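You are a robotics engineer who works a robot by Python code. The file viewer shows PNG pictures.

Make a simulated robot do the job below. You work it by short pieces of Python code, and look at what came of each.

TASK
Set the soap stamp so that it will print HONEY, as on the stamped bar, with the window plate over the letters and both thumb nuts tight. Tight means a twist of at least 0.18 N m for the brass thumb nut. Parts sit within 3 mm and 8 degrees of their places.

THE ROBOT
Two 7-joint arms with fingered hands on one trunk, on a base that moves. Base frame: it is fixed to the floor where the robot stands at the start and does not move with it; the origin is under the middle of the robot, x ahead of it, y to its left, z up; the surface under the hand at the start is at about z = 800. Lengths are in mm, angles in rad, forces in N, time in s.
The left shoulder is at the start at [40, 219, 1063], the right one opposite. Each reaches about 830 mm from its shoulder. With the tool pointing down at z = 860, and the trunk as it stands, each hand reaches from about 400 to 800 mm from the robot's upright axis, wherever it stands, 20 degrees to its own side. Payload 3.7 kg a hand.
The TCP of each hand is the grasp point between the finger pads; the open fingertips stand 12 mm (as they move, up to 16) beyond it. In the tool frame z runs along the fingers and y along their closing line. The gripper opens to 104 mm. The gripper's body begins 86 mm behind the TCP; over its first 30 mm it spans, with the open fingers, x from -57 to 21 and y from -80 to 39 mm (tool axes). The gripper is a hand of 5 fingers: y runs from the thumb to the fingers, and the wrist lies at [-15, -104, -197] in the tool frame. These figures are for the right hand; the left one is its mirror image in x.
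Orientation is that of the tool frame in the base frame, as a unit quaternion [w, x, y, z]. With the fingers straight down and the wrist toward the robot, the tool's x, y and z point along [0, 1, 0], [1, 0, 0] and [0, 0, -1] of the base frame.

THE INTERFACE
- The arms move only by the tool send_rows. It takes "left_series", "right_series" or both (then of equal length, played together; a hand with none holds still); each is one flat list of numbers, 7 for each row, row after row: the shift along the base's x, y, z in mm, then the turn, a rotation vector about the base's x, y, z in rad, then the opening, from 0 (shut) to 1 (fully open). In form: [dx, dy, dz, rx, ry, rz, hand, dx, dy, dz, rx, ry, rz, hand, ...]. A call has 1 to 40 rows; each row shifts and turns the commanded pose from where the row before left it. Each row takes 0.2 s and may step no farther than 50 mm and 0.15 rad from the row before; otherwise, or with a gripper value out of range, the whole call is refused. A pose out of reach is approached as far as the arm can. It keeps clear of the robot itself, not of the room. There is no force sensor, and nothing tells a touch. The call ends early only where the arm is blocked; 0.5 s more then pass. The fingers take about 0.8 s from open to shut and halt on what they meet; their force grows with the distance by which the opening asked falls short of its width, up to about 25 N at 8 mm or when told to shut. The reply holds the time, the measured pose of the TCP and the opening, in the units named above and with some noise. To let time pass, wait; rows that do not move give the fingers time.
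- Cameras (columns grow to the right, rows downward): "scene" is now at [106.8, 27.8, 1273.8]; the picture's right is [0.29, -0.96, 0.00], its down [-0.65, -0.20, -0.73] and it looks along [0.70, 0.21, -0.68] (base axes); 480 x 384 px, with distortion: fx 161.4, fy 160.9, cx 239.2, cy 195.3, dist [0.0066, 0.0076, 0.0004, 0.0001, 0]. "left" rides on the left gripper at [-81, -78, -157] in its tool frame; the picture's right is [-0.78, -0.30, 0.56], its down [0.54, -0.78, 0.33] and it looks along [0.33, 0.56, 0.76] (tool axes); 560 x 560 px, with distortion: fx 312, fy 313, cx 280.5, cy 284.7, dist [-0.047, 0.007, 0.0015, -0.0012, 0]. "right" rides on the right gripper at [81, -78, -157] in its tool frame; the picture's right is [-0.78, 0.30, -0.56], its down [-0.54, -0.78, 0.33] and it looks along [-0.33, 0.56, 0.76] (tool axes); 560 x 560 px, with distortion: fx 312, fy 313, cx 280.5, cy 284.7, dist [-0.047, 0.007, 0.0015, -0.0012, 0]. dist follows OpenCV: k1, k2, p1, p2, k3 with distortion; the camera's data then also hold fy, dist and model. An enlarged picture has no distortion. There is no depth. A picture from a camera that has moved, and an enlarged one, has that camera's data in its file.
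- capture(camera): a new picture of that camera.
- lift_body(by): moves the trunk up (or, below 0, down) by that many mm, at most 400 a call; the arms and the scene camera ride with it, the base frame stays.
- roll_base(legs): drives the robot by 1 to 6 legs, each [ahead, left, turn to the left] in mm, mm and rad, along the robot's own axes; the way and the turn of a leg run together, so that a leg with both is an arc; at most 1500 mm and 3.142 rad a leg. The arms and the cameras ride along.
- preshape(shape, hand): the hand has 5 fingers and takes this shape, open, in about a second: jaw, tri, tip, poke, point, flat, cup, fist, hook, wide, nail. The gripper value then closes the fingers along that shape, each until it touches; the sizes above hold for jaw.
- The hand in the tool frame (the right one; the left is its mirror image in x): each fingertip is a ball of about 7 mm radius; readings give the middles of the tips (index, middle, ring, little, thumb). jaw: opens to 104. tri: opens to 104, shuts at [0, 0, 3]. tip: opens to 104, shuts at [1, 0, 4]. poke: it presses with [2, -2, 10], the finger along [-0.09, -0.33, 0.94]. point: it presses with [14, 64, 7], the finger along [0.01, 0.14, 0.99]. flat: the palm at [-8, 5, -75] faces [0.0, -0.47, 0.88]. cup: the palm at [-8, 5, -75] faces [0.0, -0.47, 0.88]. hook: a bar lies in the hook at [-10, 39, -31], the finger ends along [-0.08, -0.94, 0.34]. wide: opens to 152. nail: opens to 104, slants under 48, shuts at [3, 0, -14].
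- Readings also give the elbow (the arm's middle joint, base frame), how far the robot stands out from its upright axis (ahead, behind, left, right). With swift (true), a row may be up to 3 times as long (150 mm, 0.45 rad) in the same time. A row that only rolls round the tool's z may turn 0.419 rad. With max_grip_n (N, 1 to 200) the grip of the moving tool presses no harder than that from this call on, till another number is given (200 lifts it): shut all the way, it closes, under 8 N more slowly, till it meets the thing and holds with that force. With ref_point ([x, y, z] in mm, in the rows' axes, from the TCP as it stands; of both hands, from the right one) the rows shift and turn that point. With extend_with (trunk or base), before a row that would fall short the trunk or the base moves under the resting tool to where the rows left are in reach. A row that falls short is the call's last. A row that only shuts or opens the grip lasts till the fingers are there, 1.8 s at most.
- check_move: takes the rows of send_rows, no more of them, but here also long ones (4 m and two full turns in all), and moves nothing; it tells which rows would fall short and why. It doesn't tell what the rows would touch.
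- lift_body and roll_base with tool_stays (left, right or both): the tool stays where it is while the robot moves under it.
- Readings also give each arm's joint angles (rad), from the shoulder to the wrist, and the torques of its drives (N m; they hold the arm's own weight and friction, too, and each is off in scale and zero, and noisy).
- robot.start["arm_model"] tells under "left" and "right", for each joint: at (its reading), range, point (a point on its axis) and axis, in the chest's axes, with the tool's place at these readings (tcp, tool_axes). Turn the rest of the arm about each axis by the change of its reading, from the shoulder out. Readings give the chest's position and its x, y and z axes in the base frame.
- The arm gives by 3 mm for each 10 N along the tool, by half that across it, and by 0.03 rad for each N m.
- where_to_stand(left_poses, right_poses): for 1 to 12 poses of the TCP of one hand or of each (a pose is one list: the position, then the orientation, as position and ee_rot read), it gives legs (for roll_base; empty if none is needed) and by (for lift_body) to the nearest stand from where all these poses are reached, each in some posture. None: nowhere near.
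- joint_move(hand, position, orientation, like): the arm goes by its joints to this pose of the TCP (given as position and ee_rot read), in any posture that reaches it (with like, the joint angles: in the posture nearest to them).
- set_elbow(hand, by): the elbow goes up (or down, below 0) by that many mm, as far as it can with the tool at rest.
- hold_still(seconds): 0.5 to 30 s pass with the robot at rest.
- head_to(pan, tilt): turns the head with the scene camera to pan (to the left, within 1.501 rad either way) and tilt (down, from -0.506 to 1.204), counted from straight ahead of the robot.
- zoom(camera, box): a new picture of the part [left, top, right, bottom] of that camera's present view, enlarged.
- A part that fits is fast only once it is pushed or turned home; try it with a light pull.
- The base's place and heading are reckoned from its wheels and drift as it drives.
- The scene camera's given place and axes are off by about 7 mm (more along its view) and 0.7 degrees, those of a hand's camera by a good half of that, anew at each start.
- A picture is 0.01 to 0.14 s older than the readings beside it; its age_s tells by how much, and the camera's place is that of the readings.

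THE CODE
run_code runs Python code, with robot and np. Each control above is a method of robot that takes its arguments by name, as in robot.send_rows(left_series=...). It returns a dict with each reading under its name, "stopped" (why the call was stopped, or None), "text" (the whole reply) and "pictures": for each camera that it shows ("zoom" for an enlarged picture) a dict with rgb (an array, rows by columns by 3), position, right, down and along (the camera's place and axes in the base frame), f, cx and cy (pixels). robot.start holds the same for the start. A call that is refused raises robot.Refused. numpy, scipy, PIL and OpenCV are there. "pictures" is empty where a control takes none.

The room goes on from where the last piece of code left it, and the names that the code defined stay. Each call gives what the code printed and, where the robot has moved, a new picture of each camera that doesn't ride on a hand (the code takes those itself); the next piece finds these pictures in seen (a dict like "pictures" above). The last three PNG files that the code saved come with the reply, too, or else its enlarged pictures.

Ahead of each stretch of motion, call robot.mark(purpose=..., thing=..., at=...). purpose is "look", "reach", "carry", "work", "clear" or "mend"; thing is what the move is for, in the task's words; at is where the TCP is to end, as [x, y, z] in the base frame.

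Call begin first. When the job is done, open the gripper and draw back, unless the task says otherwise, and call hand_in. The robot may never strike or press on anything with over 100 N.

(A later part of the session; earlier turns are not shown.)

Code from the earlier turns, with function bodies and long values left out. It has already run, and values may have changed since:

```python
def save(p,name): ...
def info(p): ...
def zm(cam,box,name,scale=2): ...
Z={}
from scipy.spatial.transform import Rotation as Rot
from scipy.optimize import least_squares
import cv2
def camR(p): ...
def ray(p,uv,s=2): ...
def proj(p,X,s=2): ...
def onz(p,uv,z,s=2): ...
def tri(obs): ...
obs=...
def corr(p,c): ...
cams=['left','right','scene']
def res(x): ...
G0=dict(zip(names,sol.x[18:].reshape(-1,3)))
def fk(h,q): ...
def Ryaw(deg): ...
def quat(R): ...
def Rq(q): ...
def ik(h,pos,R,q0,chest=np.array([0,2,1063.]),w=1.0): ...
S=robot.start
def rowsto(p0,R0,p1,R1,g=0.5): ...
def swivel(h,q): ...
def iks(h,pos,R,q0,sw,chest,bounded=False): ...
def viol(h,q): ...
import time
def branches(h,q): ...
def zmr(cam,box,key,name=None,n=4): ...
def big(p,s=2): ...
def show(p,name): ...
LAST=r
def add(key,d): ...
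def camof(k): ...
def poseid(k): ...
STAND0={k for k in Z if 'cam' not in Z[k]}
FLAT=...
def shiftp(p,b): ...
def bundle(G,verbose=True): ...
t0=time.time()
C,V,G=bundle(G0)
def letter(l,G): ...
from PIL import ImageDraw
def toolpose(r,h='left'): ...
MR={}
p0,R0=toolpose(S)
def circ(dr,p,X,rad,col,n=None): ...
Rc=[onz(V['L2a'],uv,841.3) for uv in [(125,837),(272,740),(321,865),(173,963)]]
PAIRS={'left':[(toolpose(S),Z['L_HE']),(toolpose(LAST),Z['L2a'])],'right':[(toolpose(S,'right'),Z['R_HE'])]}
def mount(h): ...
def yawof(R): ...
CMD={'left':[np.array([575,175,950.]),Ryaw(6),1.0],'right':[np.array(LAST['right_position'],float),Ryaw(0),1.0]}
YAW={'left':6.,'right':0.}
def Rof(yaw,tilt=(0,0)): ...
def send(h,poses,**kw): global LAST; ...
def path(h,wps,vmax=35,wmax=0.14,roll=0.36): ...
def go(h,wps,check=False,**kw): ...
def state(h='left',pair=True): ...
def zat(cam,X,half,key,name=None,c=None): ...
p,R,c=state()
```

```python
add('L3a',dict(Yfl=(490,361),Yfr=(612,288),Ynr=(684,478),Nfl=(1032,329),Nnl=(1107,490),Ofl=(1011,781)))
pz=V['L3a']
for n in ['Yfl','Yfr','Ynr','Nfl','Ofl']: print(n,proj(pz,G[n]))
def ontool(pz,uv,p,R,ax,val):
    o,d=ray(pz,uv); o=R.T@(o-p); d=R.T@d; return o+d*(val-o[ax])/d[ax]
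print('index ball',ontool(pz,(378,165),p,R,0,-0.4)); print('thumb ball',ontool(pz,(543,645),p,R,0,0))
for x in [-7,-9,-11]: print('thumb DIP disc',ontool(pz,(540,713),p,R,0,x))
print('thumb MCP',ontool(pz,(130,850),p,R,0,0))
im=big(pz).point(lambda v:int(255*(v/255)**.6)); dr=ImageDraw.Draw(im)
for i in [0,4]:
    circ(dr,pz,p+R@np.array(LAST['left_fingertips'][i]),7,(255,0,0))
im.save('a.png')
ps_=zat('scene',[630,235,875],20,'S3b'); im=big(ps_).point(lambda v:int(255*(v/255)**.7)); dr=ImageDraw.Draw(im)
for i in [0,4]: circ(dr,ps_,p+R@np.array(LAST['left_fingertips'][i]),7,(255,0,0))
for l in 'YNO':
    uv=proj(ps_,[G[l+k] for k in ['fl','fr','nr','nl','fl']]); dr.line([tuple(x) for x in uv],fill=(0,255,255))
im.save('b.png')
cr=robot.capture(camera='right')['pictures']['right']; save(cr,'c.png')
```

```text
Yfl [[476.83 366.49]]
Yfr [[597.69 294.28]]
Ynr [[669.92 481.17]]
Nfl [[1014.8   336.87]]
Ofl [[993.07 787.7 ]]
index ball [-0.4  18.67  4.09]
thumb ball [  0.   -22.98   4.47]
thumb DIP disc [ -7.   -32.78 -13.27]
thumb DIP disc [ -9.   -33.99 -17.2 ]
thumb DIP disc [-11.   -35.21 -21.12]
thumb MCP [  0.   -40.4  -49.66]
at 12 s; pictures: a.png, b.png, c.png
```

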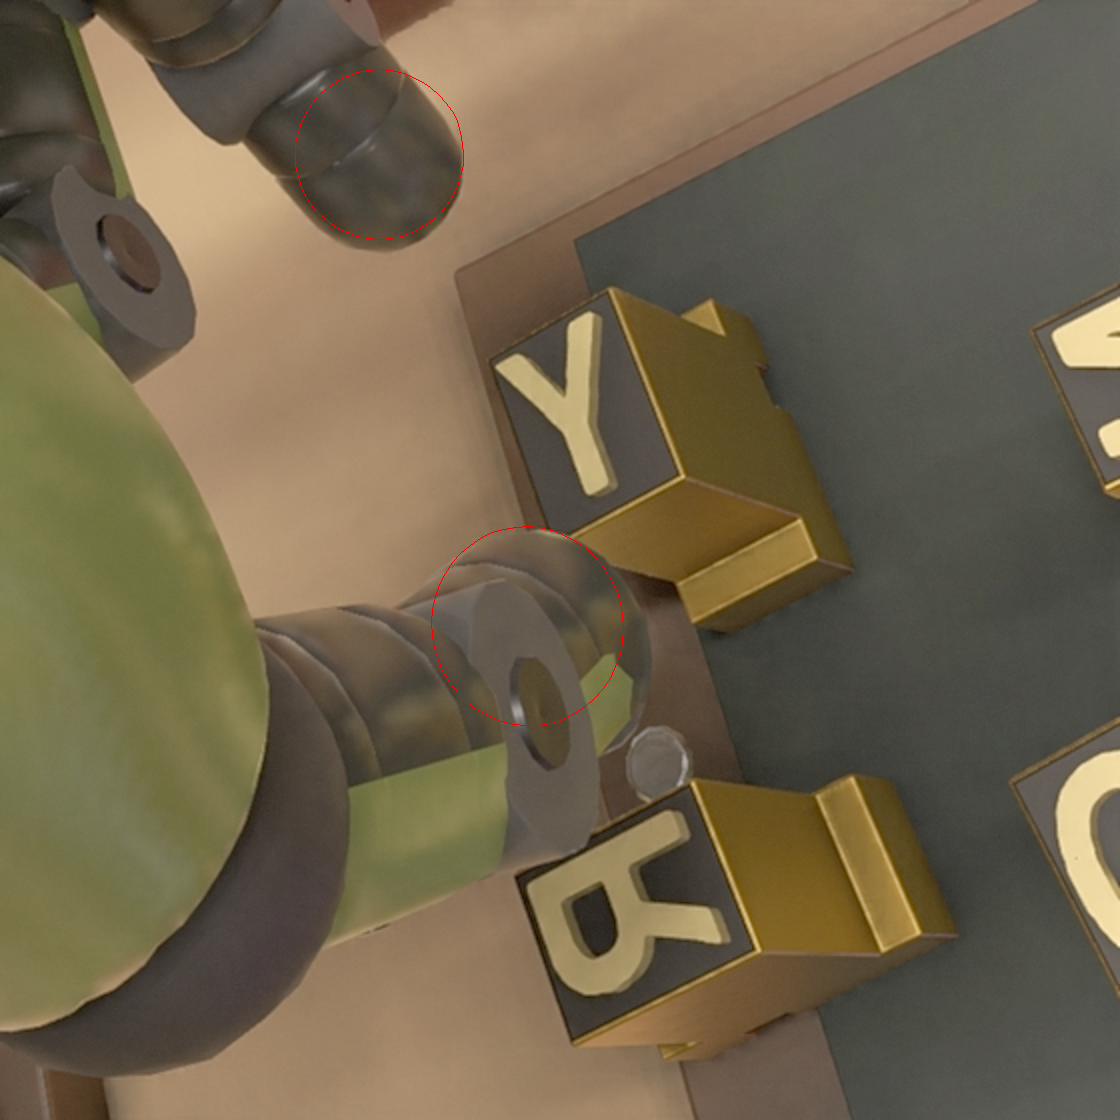

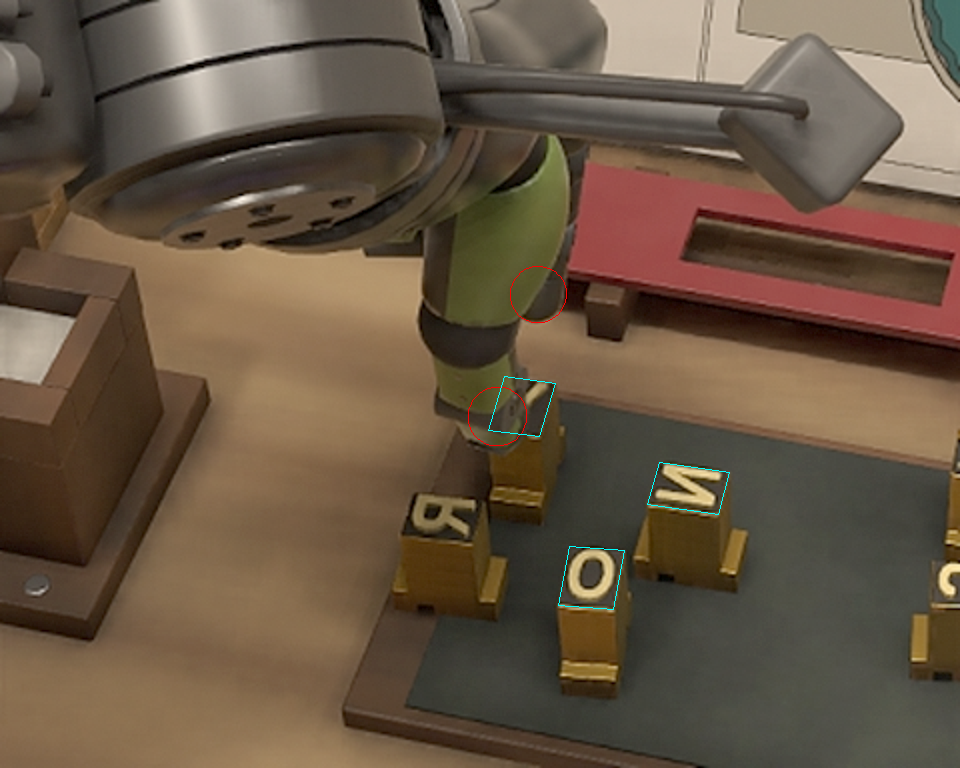

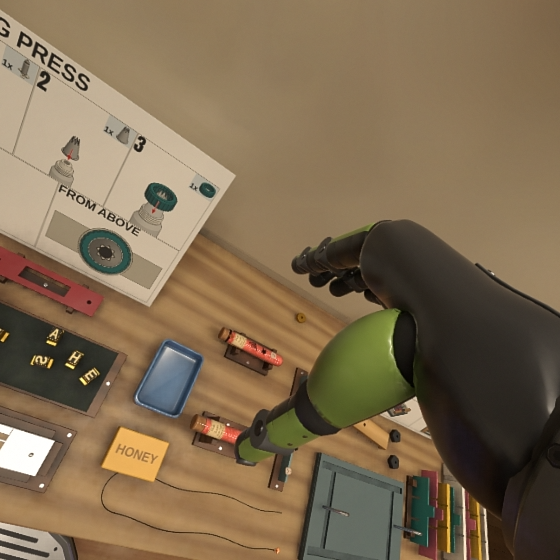

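```python
def truemount(h):
    t,Rm=mount(h); c=C[h]; return t+Rm@c[:3], Rm@Rot.from_rotvec(c[3:]).as_matrix()
def locate(sets,h='left',sp=0.8,sr=0.003):
    """sets: [(key,{name or 3D tuple:uv})]; all from one hand pose. returns hand pose in the scene model and corrected views"""
    def f(x):
        r=[x[:3]/sp,x[3:]/sr]
        for k,d in sets:
            pz=corr(corr(Z[k],C[h]),x); X=np.array([G[n] if isinstance(n,str) else n for n in d]); r.append(((proj(pz,X)-np.array(list(d.values())))/1.5).ravel())
        return np.concatenate(r)
    s=least_squares(f,np.zeros(6),loss='soft_l1'); x=s.x
    for k,d in sets: V[k]=corr(corr(Z[k],C[h]),x)
    t,Rm=truemount(h); pz=V[sets[0][0]]; R=camR(pz)@Rm.T; p=pz['position']-R@t
    print('located',p,round(yawof(R),2),'tilt',np.degrees(R[:2,2]),'corr',x[:3],np.degrees(x[3:]),'rms px',round(1.5*np.sqrt(np.mean(s.fun[6:]**2)),2))
    return p,R
for n,x in zip(['Rfl','Rfr','Rnr','Rnl'],Rc): G[n]=x
ph,Rh=locate([('L3a',dict(Yfl=(490,361),Yfr=(612,288),Ynr=(684,478),Nfl=(1032,329),Nnl=(1107,490),Ofl=(1011,781),Rfl=(515,877),Rfr=(695,783),Rnr=(757,953),Rnl=(574,1044)))])
off=CMD['left'][0]-ph; print('cmd minus actual',off)
u=np.array([np.cos(np.radians(14)),np.sin(np.radians(14)),0]); v=np.array([-u[1],u[0],0])
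tg=np.array([652.64,235.44,839.3])+0.9*u-0.6*v+off
print(tg)
go('left',[dict(p=tg+[0,0,16],yaw=14,g=.215,n=2),dict(p=tg+[0,0,7],n=2)])
p,R,c=state(); zat('left',[645,235,835],70,'L4','a.png',c)
```

```text
located [653.71 236.83 864.87] 7.89 tilt [-0.24 -0.05] corr [-0.61  0.46  0.63] [-0.03 -0.14 -0.01] rms px 1.5
cmd minus actual [-1.11 -1.43  1.13]
[652.55 233.64 840.43]
left t 12.8 cmd [652.55 233.64 847.43] 14.0 | cam-derived [654.33 234.34 846.78] 13.78 tilt [-0.   -0.03] | read [653.7, 234.3, 846.6] w 20.7 tips [-0.1, 17.9, 4.5] [-0.1, -19.3, 3.0]
at 13 s; pictures: scene, a.png
```

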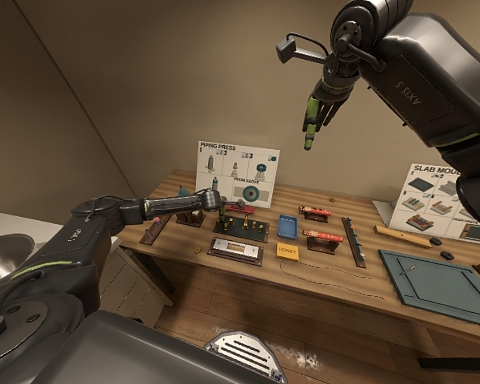

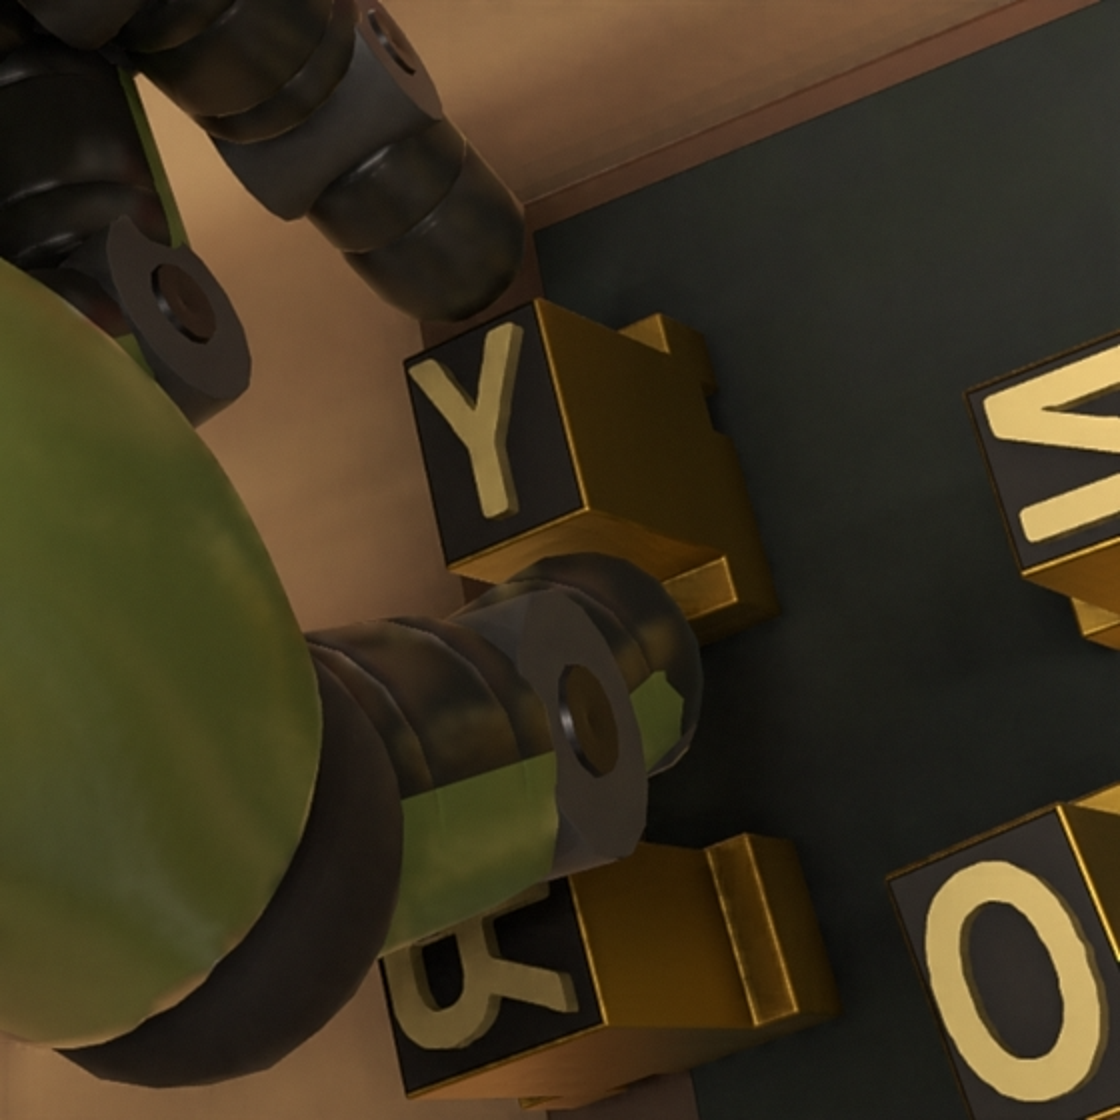

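```python
d=dict(Yfl=(403,362),Yfr=(538,298),Ynr=(585,509),Ynl=(448,570),Nfl=(963,393),Nnl=(1023,574),Ofl=(886,879),Ofr=(1060,806),Rnr=(606,1023),Rnl=(408,1098))
ph,Rh=locate([('L4',d)]); add('L4',{k:v for k,v in d.items() if k[0]!='R'})
print('Y in tool',Rh.T@(np.array([652.64,235.44,841.3])-ph))
off=CMD['left'][0]-ph; print(off)
tg=np.array([652.64,235.44,839.0])+0.7*u-0.4*v+off; print(tg)
go('left',[dict(p=tg,n=2),dict(g=0,n=1)],max_grip_n=10)
p,R,c=state(); zat('left',[645,235,835],70,'L5','a.png',c)
```

```text
located [653.39 234.53 845.7 ] 13.87 tilt [-0.07 -0.11] corr [0.28 0.92 0.54] [-0.1   0.07 -0.08] rms px 1.19
Y in tool [ 1.07 -0.5   4.4 ]
[-0.84 -0.89  1.73]
[652.58 234.33 840.73]
left t 14.7 cmd [652.58 234.33 840.73] 14.0 | cam-derived [653.24 234.32 838.2 ] 13.79 tilt [ 0.07 -0.11] | read [653.2, 234.5, 839.0] w 14.8 tips [-1.3, 13.4, 4.5] [0.3, -15.1, 2.1]
at 15 s; pictures: scene, a.png
```

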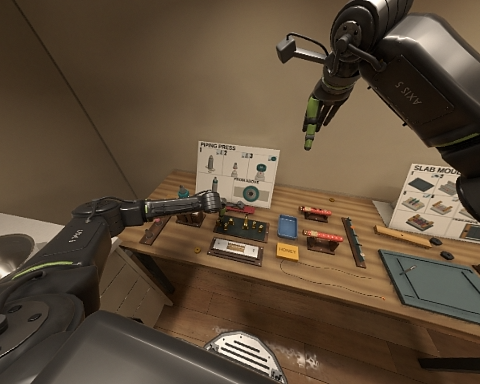

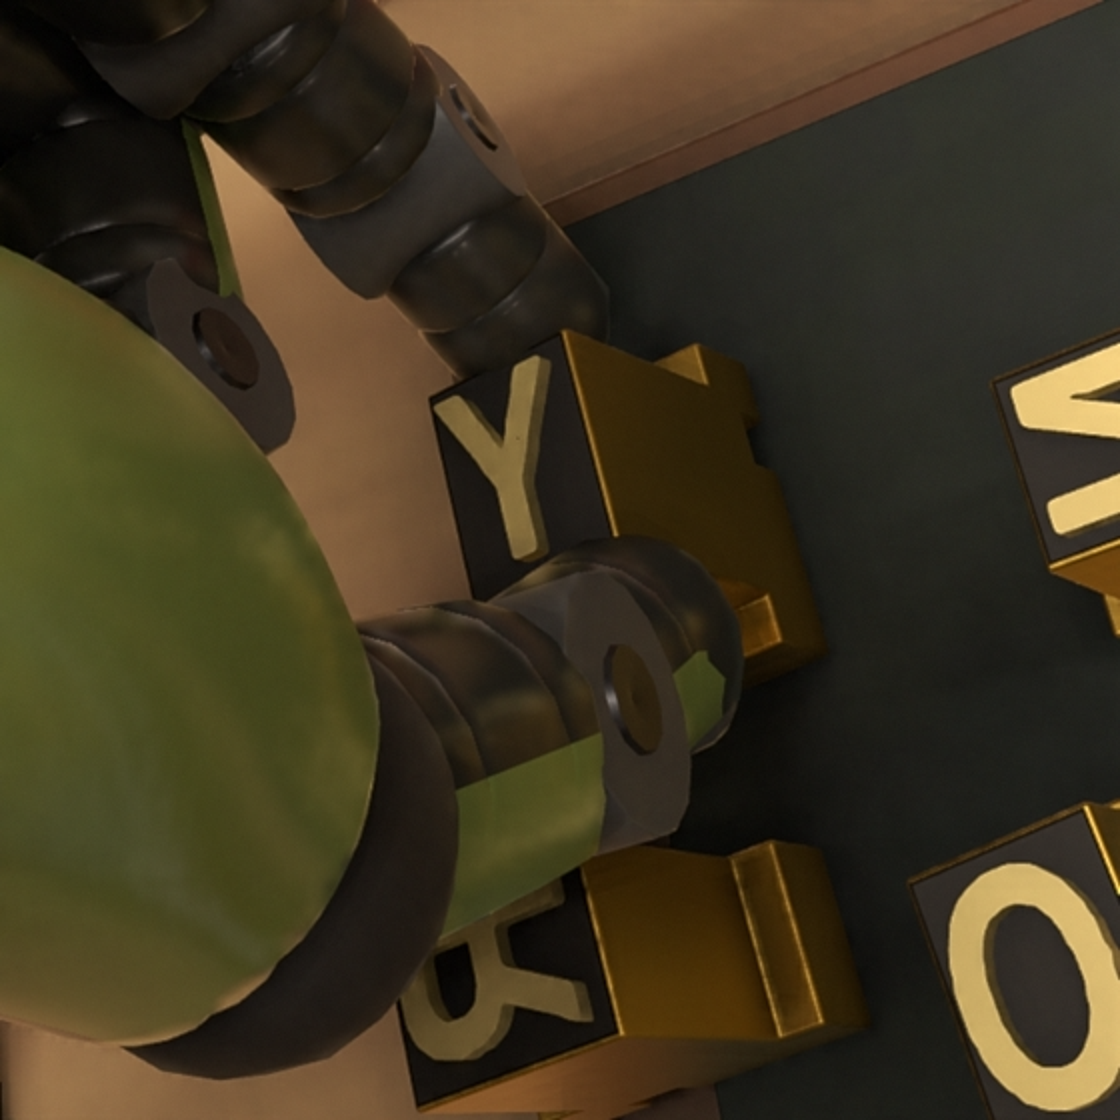

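```python
SC=np.array([517.89,125.26,832.57]); SY=3.84
su=np.array([np.cos(np.radians(SY)),np.sin(np.radians(SY)),0]); sv=np.array([-su[1],su[0],0])
def slot(s,z,x=0): q=SC+s*sv+x*su; q[2]=z; return q
robot.mark(purpose='carry',thing='letter Y',at=[float(x) for x in slot(28,852)])
p0=CMD['left'][0].copy()
go('left',[dict(p=p0+[0,0,8],n=1),dict(p=p0+[0,0,42],n=2),dict(p=p0+[-15,-9,48],n=1),dict(p=slot(25,886)+[15,9,0],yaw=9.5,n=4),dict(p=slot(25,878)+[0,-1,0],n=1),dict(p=slot(25,868)+[0,-1,0],n=1)])
p,R,c=state(); zat('left',slot(25,845),62,'L6','a.png',c); zat('left',slot(0,832),150,'L6b','b.png',c)
```

```text
left t 17.2 cmd [516.22 149.2  868.  ] 9.5 | cam-derived [515.71 148.83 867.92] 9.65 tilt [ 0.12 -0.09] | read [515.9, 148.8, 867.5] w 0.0 tips [-2.1, 6.6, 4.7] [-0.3, -6.3, 3.6]
at 17 s; pictures: scene, a.png, b.png
```

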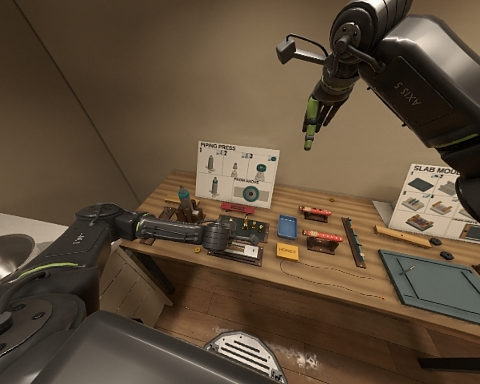

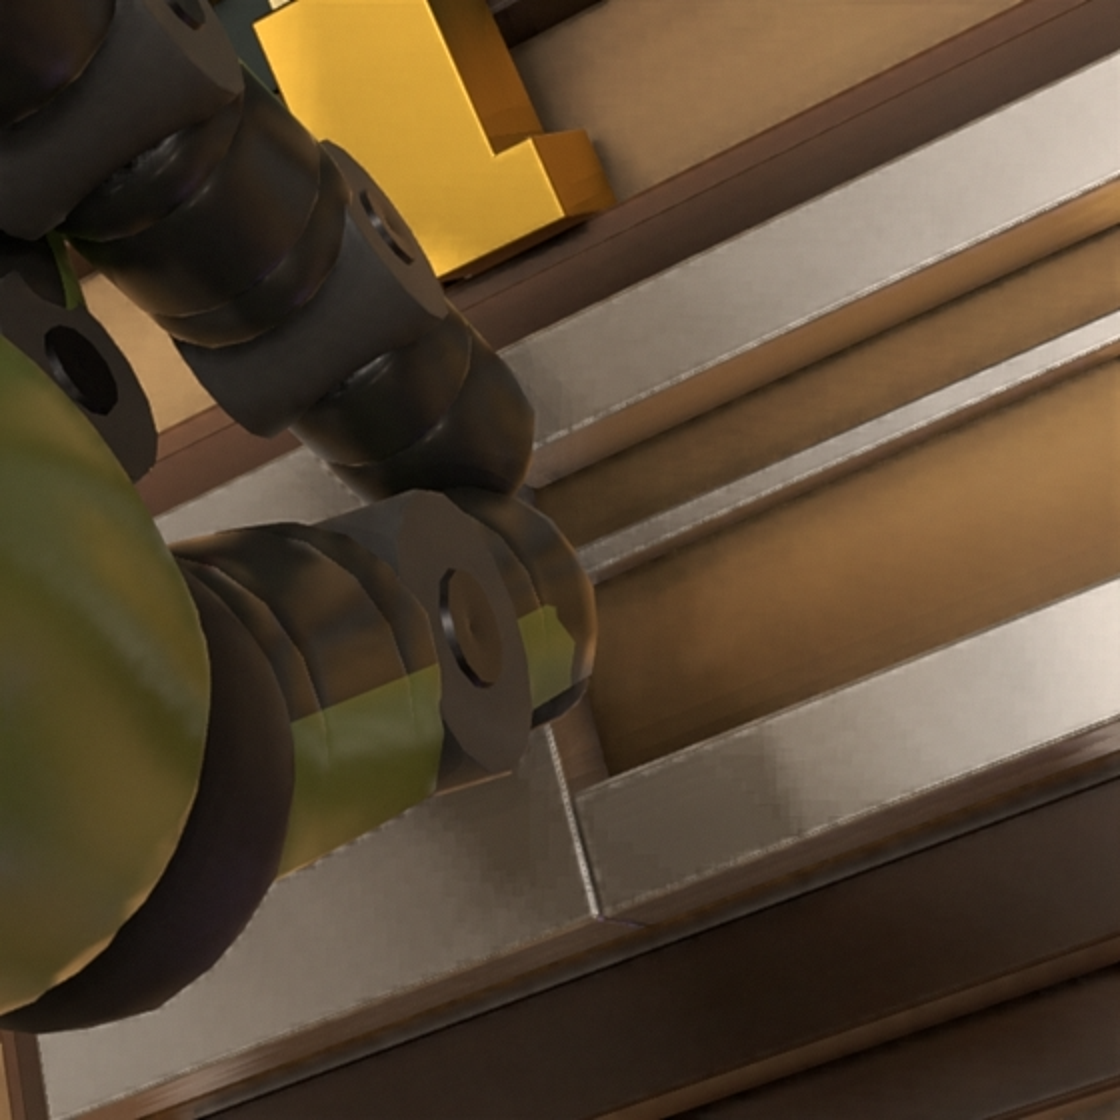

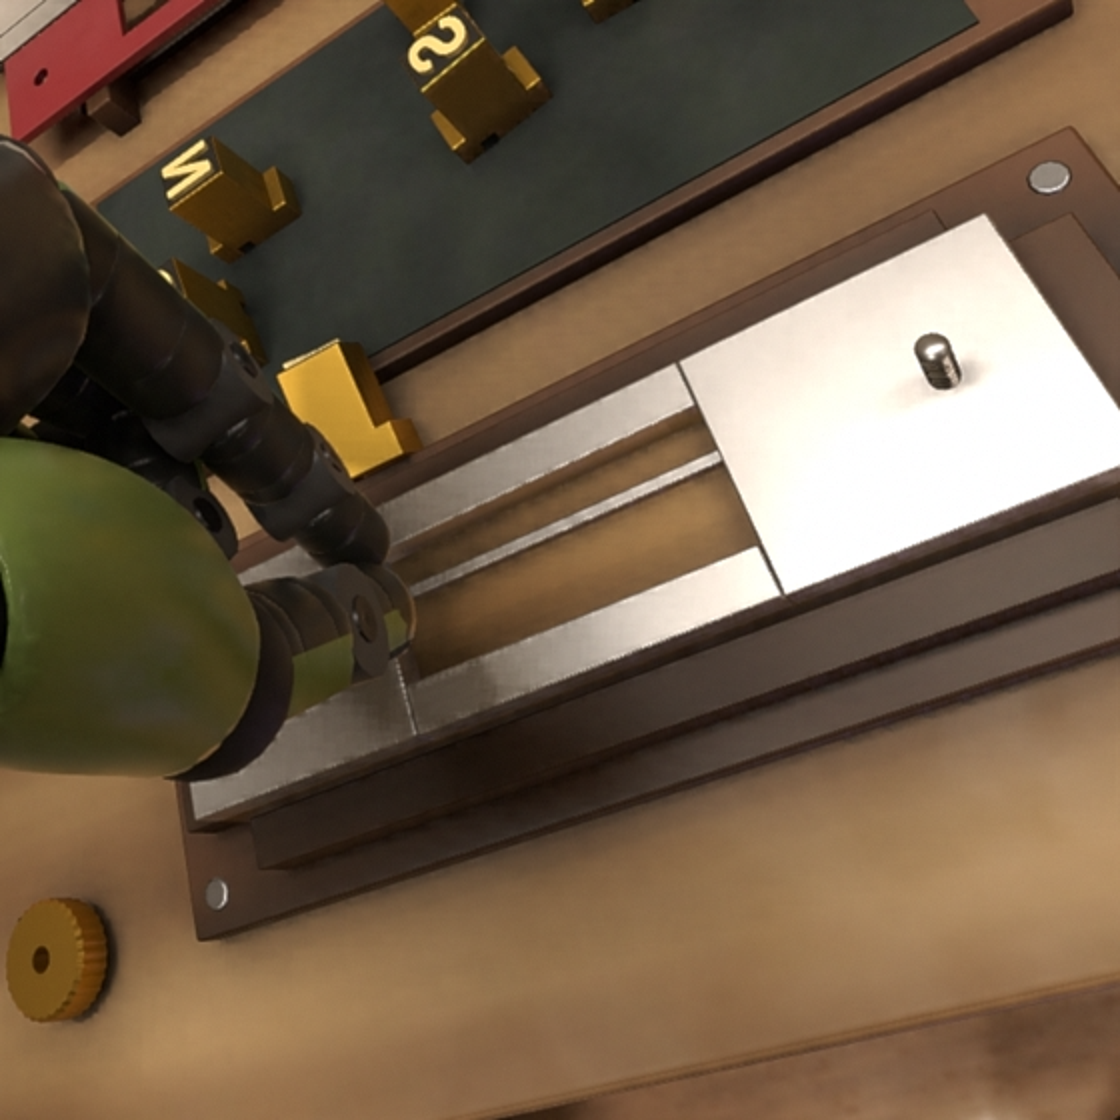

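```python
zat('scene',[575,175,815],24,'S6','a.png'); zat('left',[575,175,815],55,'L6c','b.png',c); zat('scene',[600,150,815],45,'S6b','c.png')
print(LAST['text'])
```

```text
t: 17.2
left_position: [515.9, 148.8, 867.5]
left_ee_rot: [0.001, 0.645, 0.764, 0.0]
left_gripper_width: 0.0
left_shape: tip
left_fingertips: [[-2.1, 6.6, 4.7], [8.3, -2.6, -47.3], [25.6, -6.5, -54.8], [36.1, -8.3, -62.2], [-0.3, -6.3, 3.6]]
left_joint angles: [1.035, 0.792, -1.534, 2.201, 0.412, -1.531, 1.616]
left_joint torques: [10.91, 2.29, 5.59, 2.04, -0.69, 0.16, -0.02]
left_elbow: [344.1, 429.5, 1096.5]
right_position: [657.5, -30.4, 1254.3]
right_ee_rot: [-0.001, 0.707, 0.707, -0.002]
right_gripper_width: 103.9
right_shape: jaw
right_fingertips: [[6.5, 57.9, 2.4], [-10.7, 58.5, 4.1], [-27.4, 58.9, -0.6], [-42.9, 56.6, -19.1], [0.4, -59.1, 2.4]]
right_joint angles: [1.826, 0.227, -1.119, 1.33, -2.037, 1.803, -2.182]
right_joint torques: [15.53, 1.12, 5.66, 0.82, -0.68, -0.23, 0.04]
right_elbow: [440.7, -273.4, 1302.4]
left joints allow a turn about the tool's z of: [4.363, -1.396]
trunk travel left (down, up): [-450.0, 22.0]
robot x, y, heading: [101.0, -1.0, -0.004]
stands out: [633.0, 306.0, 495.0, 348.0]
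chest position: [103.9, -0.0, 1212.2]
chest axes: [[1.0, 0.0008, -0.0029], [-0.0008, 1.0, -0.0008], [0.0029, 0.0008, 1.0]]
head pan, tilt: [0.291, 0.745]
at 17 s; pictures: a.png, b.png, c.png
```

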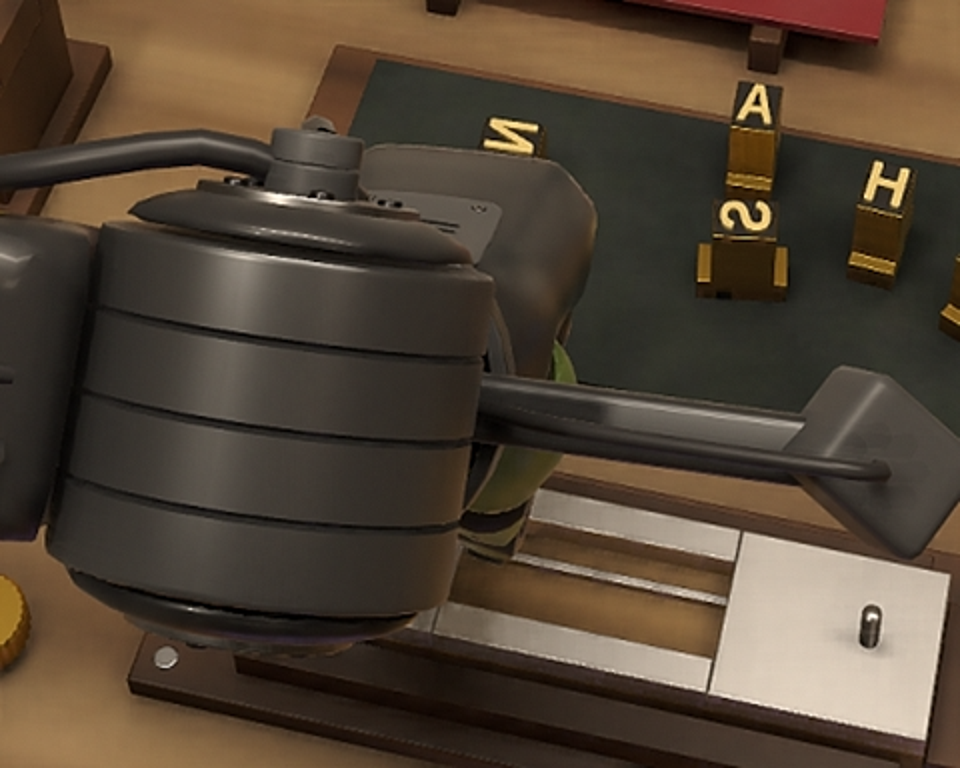

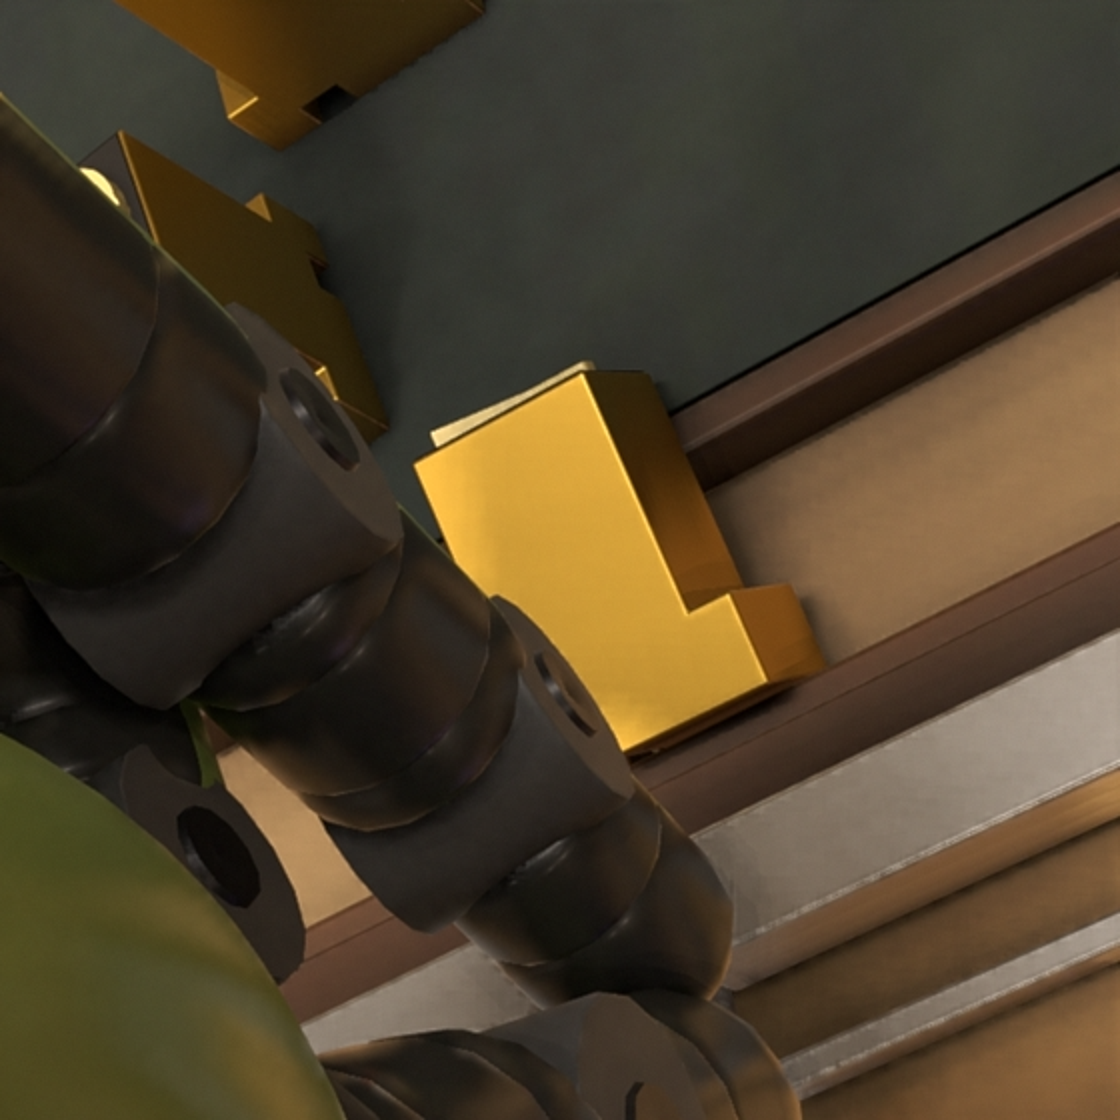

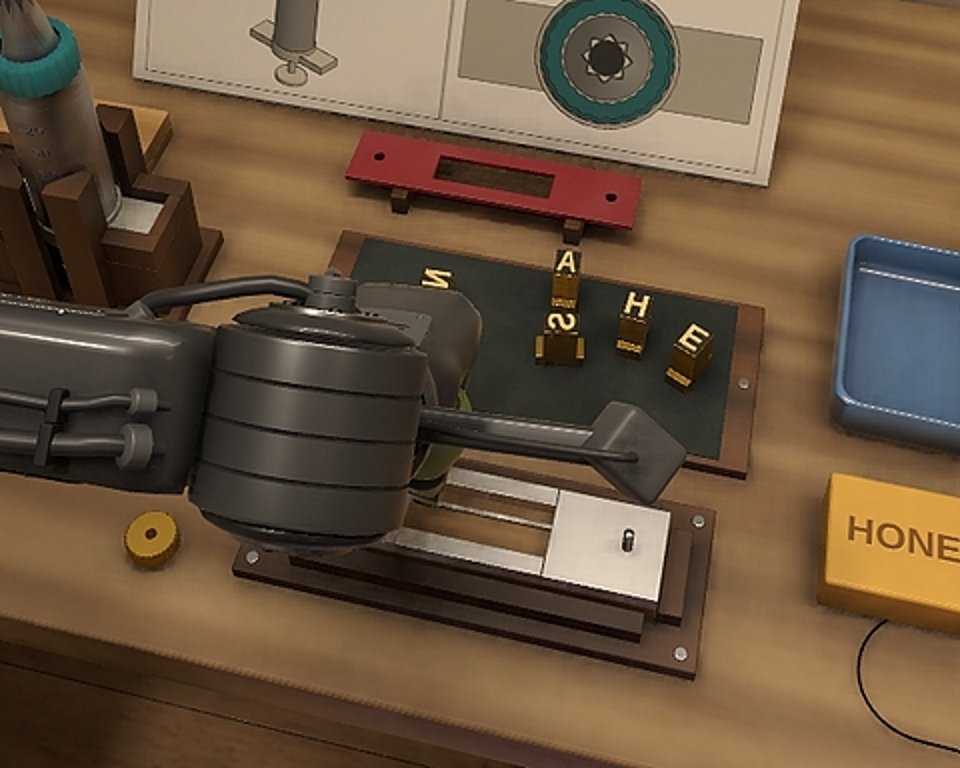

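```python
# letter frame: a toward letter top (nick side), b to its left seen from above, c up; origin bottom centre
A_,B_,F_,H_,FH=8.75,6.6,12.8,29.9,7.8
def LP(n):
    sa=1 if n[1]=='f' else -1; sb=1 if n[2]=='l' else -1
    return {'t':(sa*A_,sb*B_,H_),'s':(sa*(A_+.2),sb*B_,FH),'o':(sa*F_,sb*B_,FH),'b':(sa*F_,sb*B_,0.1)}[n[0]]
def lsegs():
    S_=[]
    for sb in 'lr':
        ch_=['tf','sf','of','bf','bn','on','sn','tn','tf']
        S_+=[(LP(a+sb),LP(b+sb)) for a,b in zip(ch_,ch_[1:])]
        y=B_ if sb=='l' else -B_; nk=[(3,y,0),(3,y,2.6),(7,y,2.6),(7,y,0)]; S_+=list(zip(nk,nk[1:]))
    S_+=[(LP(a+'l'),LP(a+'r')) for a in ['tf','sf','of','bf','bn','on','sn','tn']]
    return np.array(S_,float)
def fitletter(sets,p0,R0,sp=20,sr=0.5):
    def f(x):
        R=Rot.from_rotvec(x[3:]).as_matrix()@R0; r=[x[:3]/sp,x[3:]/sr]
        for pz,d in sets: r.append(((proj(pz,np.array([LP(n) for n in d])@R.T+p0+x[:3])-np.array(list(d.values())))/1.5).ravel())
        return np.concatenate(r)
    s=least_squares(f,np.zeros(6),loss='soft_l1'); R=Rot.from_rotvec(s.x[3:]).as_matrix()@R0; p=p0+s.x[:3]
    sd=np.sqrt(np.diag(np.linalg.inv(s.jac.T@s.jac)))
    print('letter at',p,'ypr',Rot.from_matrix(R).as_euler('ZYX',degrees=True),'rms',round(1.5*np.sqrt(np.mean(s.fun[6:]**2)),2),'sd',sd[:3],np.degrees(sd[3:])); return p,R
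def drawl(pz,poses,name,gam=.7,extra=None):
    im=big(pz).point(lambda v:int(255*(v/255)**gam)); dr=ImageDraw.Draw(im)
    for p,R in poses:
        for a,b in lsegs(): dr.line([tuple(x) for x in proj(pz,[p+R@a,p+R@b])],fill=(0,255,255))
    if extra: extra(dr)
    im.save(name)
def Rz(d): return Rot.from_euler('z',d,degrees=True).as_matrix()
print('L4'); pY,RY=fitletter([(V['L4'],dict(tfl=(403,362),tfr=(538,298),tnr=(585,509),tnl=(448,570),ofr=(661,314),sfr=(668,352),snr=(724,556),onr=(737,601),bnr=(778,612)))],np.array([652.6,235.4,811.4]),Rz(7.9))
ph,Rh=locate([('L5',dict(Nfl=(991,383),Nnl=(1051,568),Ofl=(909,882),Ofr=(1085,803),Rnr=(620,1035),Rnl=(420,1111)))])
print('L5'); pY,RY=fitletter([(V['L5'],dict(tfl=(430,400),tfr=(563,330),ofr=(699,344),sfr=(707,386),snr=(769,595),onr=(779,641),bnr=(828,651)))],np.array([652.6,235.4,811.4]),Rz(7.9),sp=1)
for t in [[-1.3,13.4,4.5],[0.3,-15.1,2.1]]: print('tip in letter frame',RY.T@(ph+Rh@t-pY))
drawl(V['L5'],[(pY,RY)],'a.png',extra=lambda dr:[circ(dr,V['L5'],ph+Rh@t,7,(255,0,0)) for t in [[-1.3,13.4,4.5],[0.3,-15.1,2.1]]])
d=dict(hfr=(987,213),sfr=(694,405),snr=(758,547),snl=(408,682),hnl=(195,820),rnl=(217,894),rfr=(1049,177),mnr=(978,20),nut1=(41,959),Nfr=(210,137),Nnr=(222,171),Nnl=(169,208),phl=(41,77))
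ph,Rh=locate([('L6b',d),('L6c',dict(Ofr=(121,131)))]); add('L6b',d)
print(proj(V['L6c'],G['Ofr']))
R0=np.array([[0,1,0],[0,0,1],[1,0,0.]]).T
pY,RY=fitletter([(V['L6c'],dict(tfl=(415,464),tnl=(584,373),snl=(689,613),onl=(731,594),bnl=(765,680),tnr=(648,372),onr=(790,585),bnr=(826,663)))],np.array([555,180,818.]),R0)
print(RY); drawl(V['L6c'],[(pY,RY)],'b.png')
```

```text
L4
letter at [652.75 235.66 811.32] ypr [ 7.01 -0.25  0.3 ] rms 1.5 sd [0.24 0.34 0.78] [0.55 0.31 0.41]
located [652.15 235.27 838.65] 13.84 tilt [ 0.03 -0.02] corr [-0.72  0.92 -0.45] [-0.06 -0.08  0.02] rms px 1.71
L5
letter at [649.49 234.62 811.15] ypr [ 7.74 -0.43 -1.22] rms 1.45 sd [0.23 0.31 0.65] [0.52 0.52 0.53]
tip in letter frame [16.36 -0.07 22.88]
tip in letter frame [-12.13  -1.57  25.45]
located [515.59 148.88 867.79] 9.61 tilt [ 0.07 -0.08] corr [0.01 0.11 0.07] [-0.01  0.02  0.06] rms px 1.54
[[121.26 130.21]]
letter at [560.15 172.58 805.48] ypr [92.4   0.5  67.47] rms 1.48 sd [0.69 0.57 1.18] [0.68 0.56 0.33]
[[-0.04 -0.38  0.92]
 [ 1.   -0.01  0.04]
 [-0.01  0.92  0.38]]
at 17 s; pictures: a.png, b.png
```

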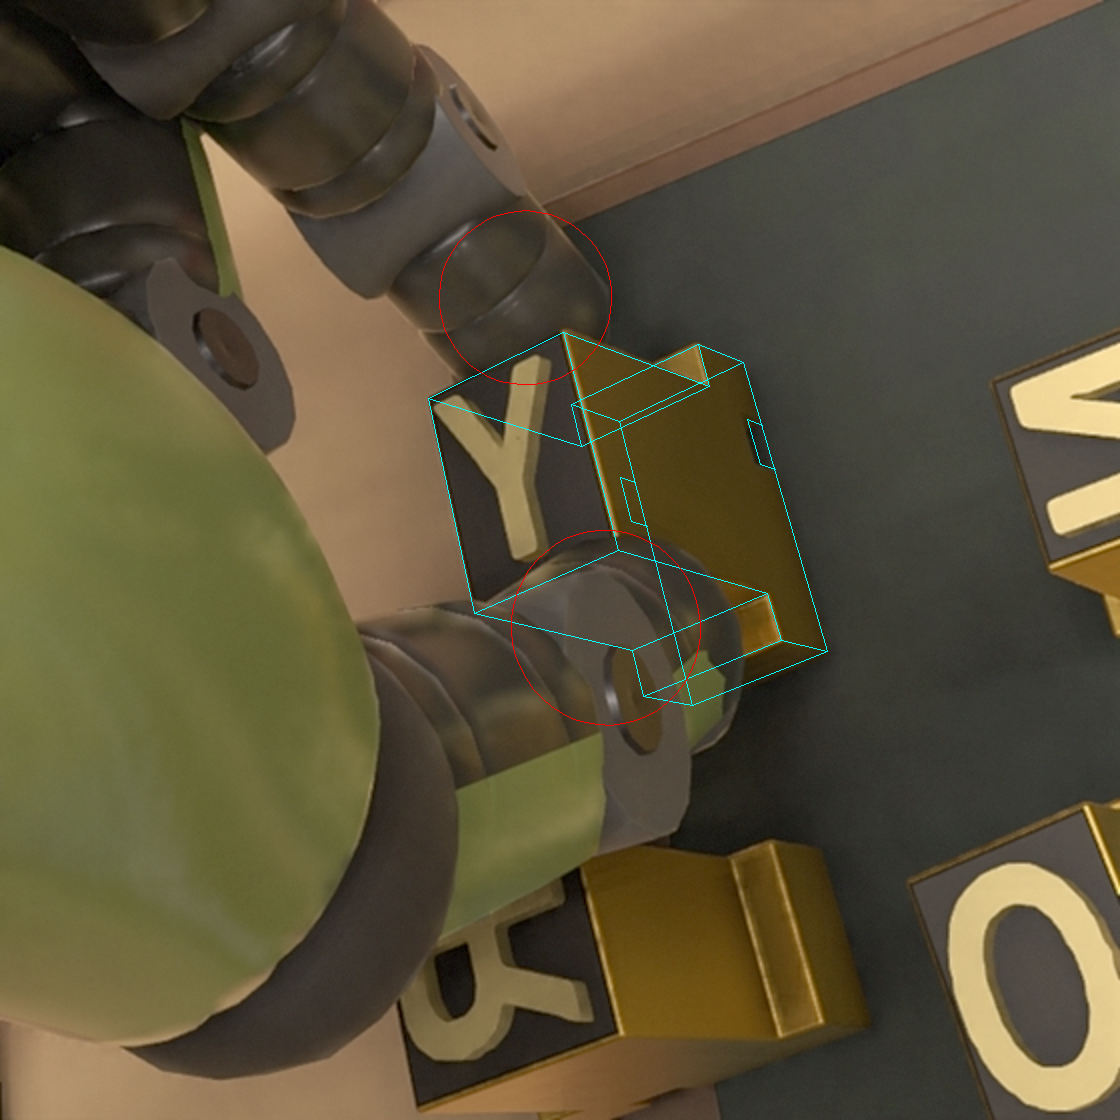

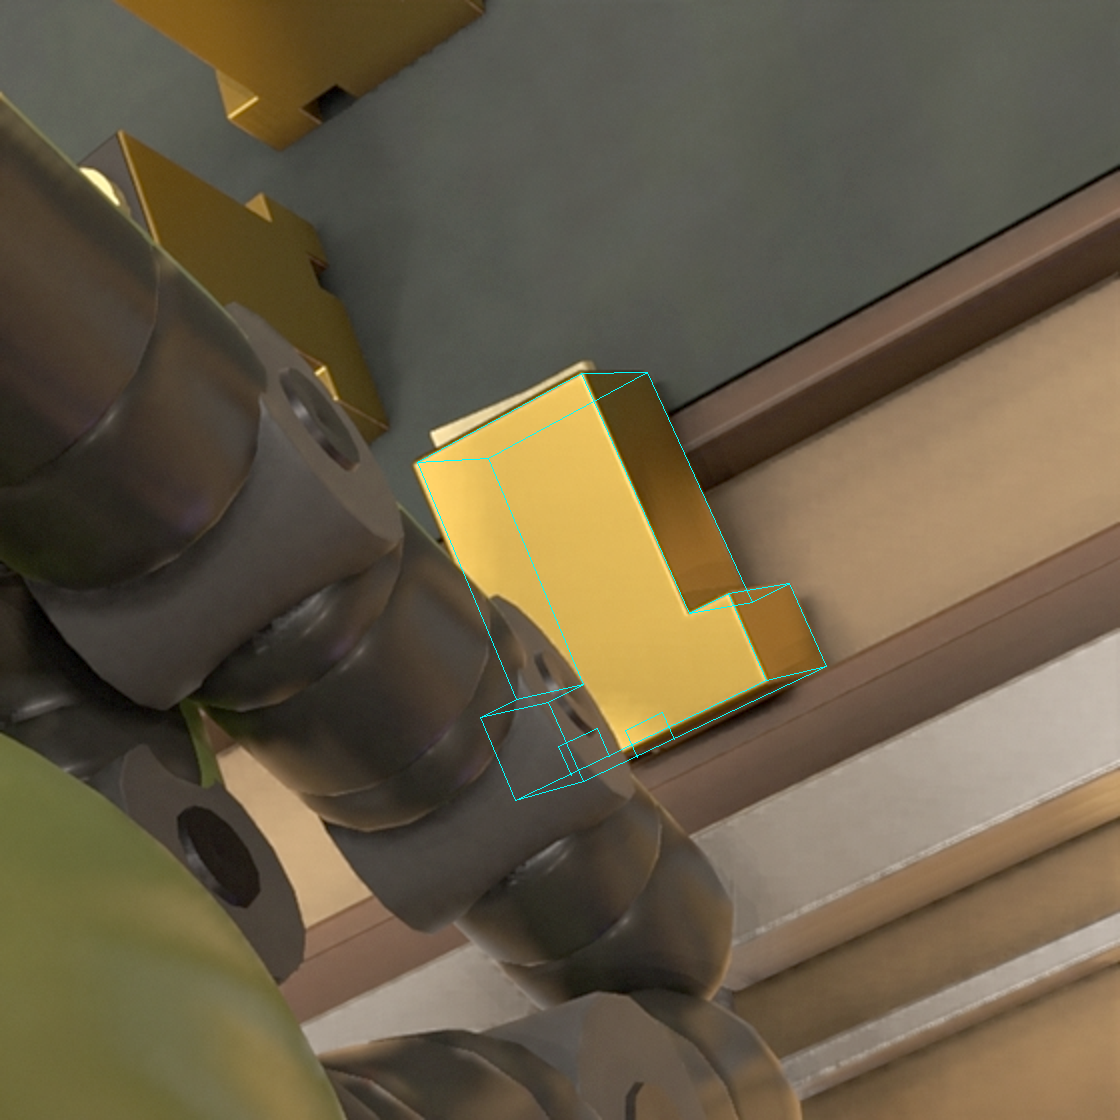

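```python
pYf,RYf=pY.copy(),RY.copy()
LET={l:letter(l,G) for l in 'HONE'}
cH=LET['H'][0]
robot.mark(purpose='reach',thing='letter H',at=[float(cH[0]),float(cH[1]),833])
go('left',[dict(p=[535,139,872],yaw=8,g=.1,n=1),dict(p=[640,86,872],yaw=-0.5,g=.31,n=4),dict(p=[cH[0]-.5,cH[1]-.5,866],yaw=-1.3,n=1),dict(p=[cH[0]-.5,cH[1]-.5,857],n=1)])
p,R,c=state(); zat('left',[650,78,835],100,'L7','a.png',c)
```

```text
left t 19.6 cmd [654.84  78.43 857.  ] -1.3 | cam-derived [654.94  79.23 855.61] -1.09 tilt [-0.13 -0.07] | read [654.6, 79.3, 854.2] w 31.1 tips [-0.1, 22.3, 4.5] [0.0, -24.0, 2.8]
at 20 s; pictures: scene, a.png
```

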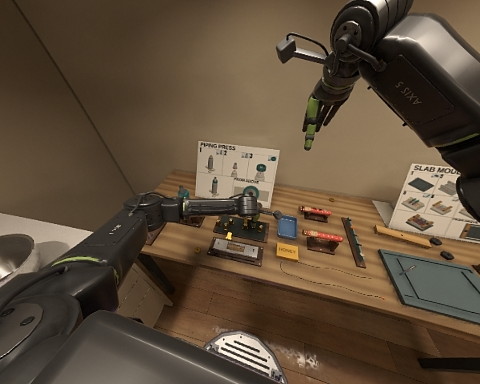

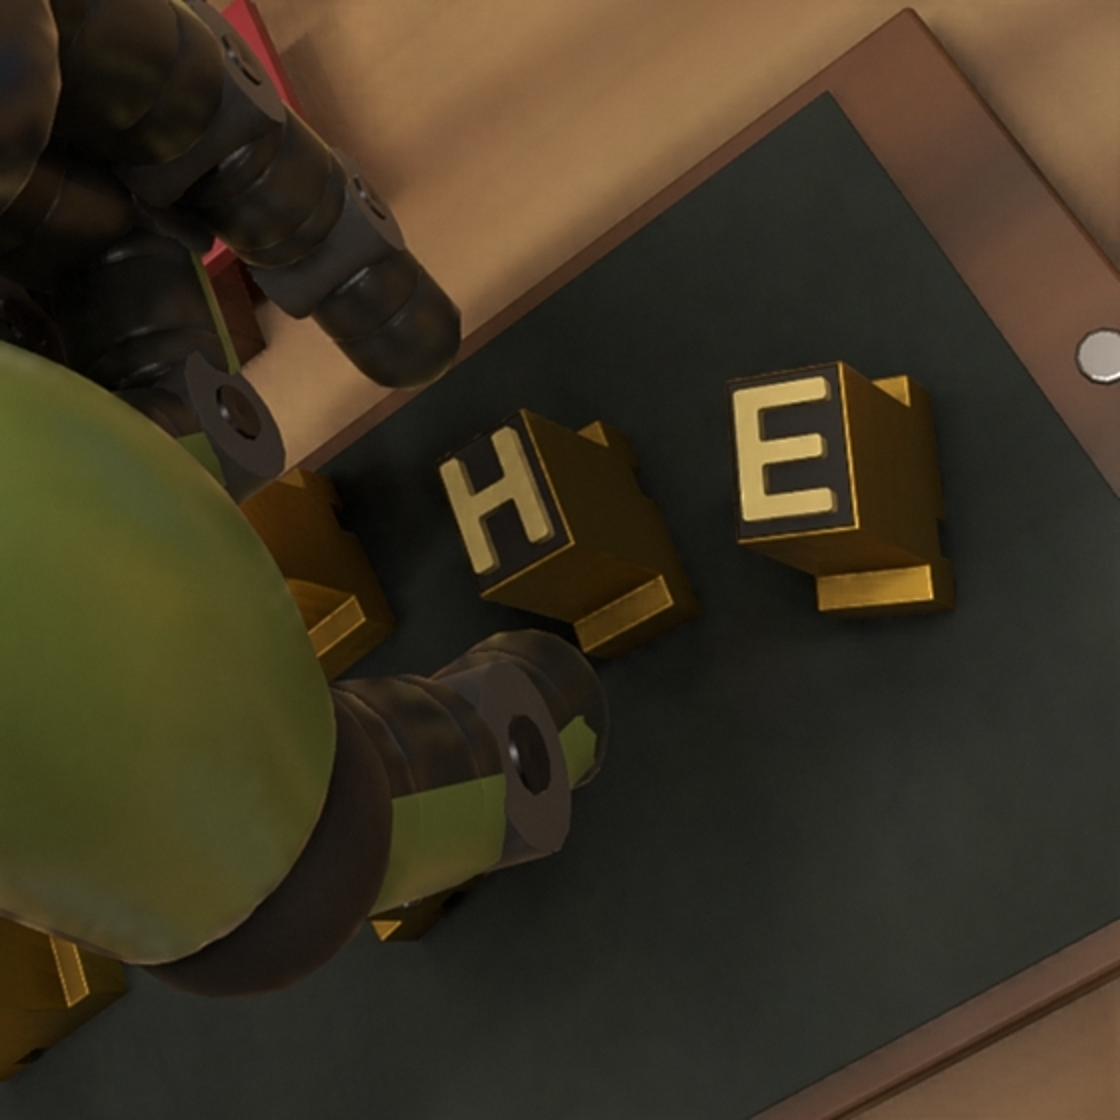

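```python
d=dict(Hfl=(434,467),Hfr=(524,409),Hnr=(573,543),Hnl=(482,596),Efl=(726,382),Efr=(840,362),Enr=(857,527),Enl=(738,541),mfr=(828,90),riv=(1103,355))
ph,Rh=locate([('L7',d)]); add('L7',d)
off=CMD['left'][0]-ph; print(off)
tg=np.array([cH[0]+1.2,cH[1]+.5,833.5])+off; print(tg)
go('left',[dict(p=tg+[0,0,9],g=.27,n=2),dict(p=tg,n=2),dict(g=0,n=1)],max_grip_n=6)
p,R,c=state(); zat('left',p+[0,0,-5],60,'L8','a.png',c)
robot.mark(purpose='carry',thing='letter H',at=[float(x) for x in slot(-28,847)])
go('left',[dict(p=tg+[0,0,16],n=2)])
p,R,c=state(); zat('left',p+[0,0,-5],60,'L9','b.png',c)
```

```text
located [654.47  79.45 854.81] -1.1 tilt [-0.19 -0.06] corr [0.34 0.57 0.45] [-0.05  0.03  0.04] rms px 1.22
[ 0.36 -1.02  2.19]
[656.9   78.41 835.69]
left t 22.0 cmd [656.9   78.41 835.69] -1.3 | cam-derived [655.65  78.19 834.77] -1.12 tilt [-0.12 -0.15] | read [655.5, 77.0, 833.9] w 10.9 tips [-1.7, 13.0, 3.8] [-0.2, -16.0, 2.8]
left t 22.9 cmd [656.9   78.41 851.69] -1.3 | cam-derived [656.64  78.34 850.42] -1.25 tilt [-0.08 -0.  ] | read [655.7, 78.2, 850.5] w 10.2 tips [-1.7, 13.0, 3.8] [-0.2, -16.0, 2.8]
at 23 s; pictures: scene, a.png, b.png
```

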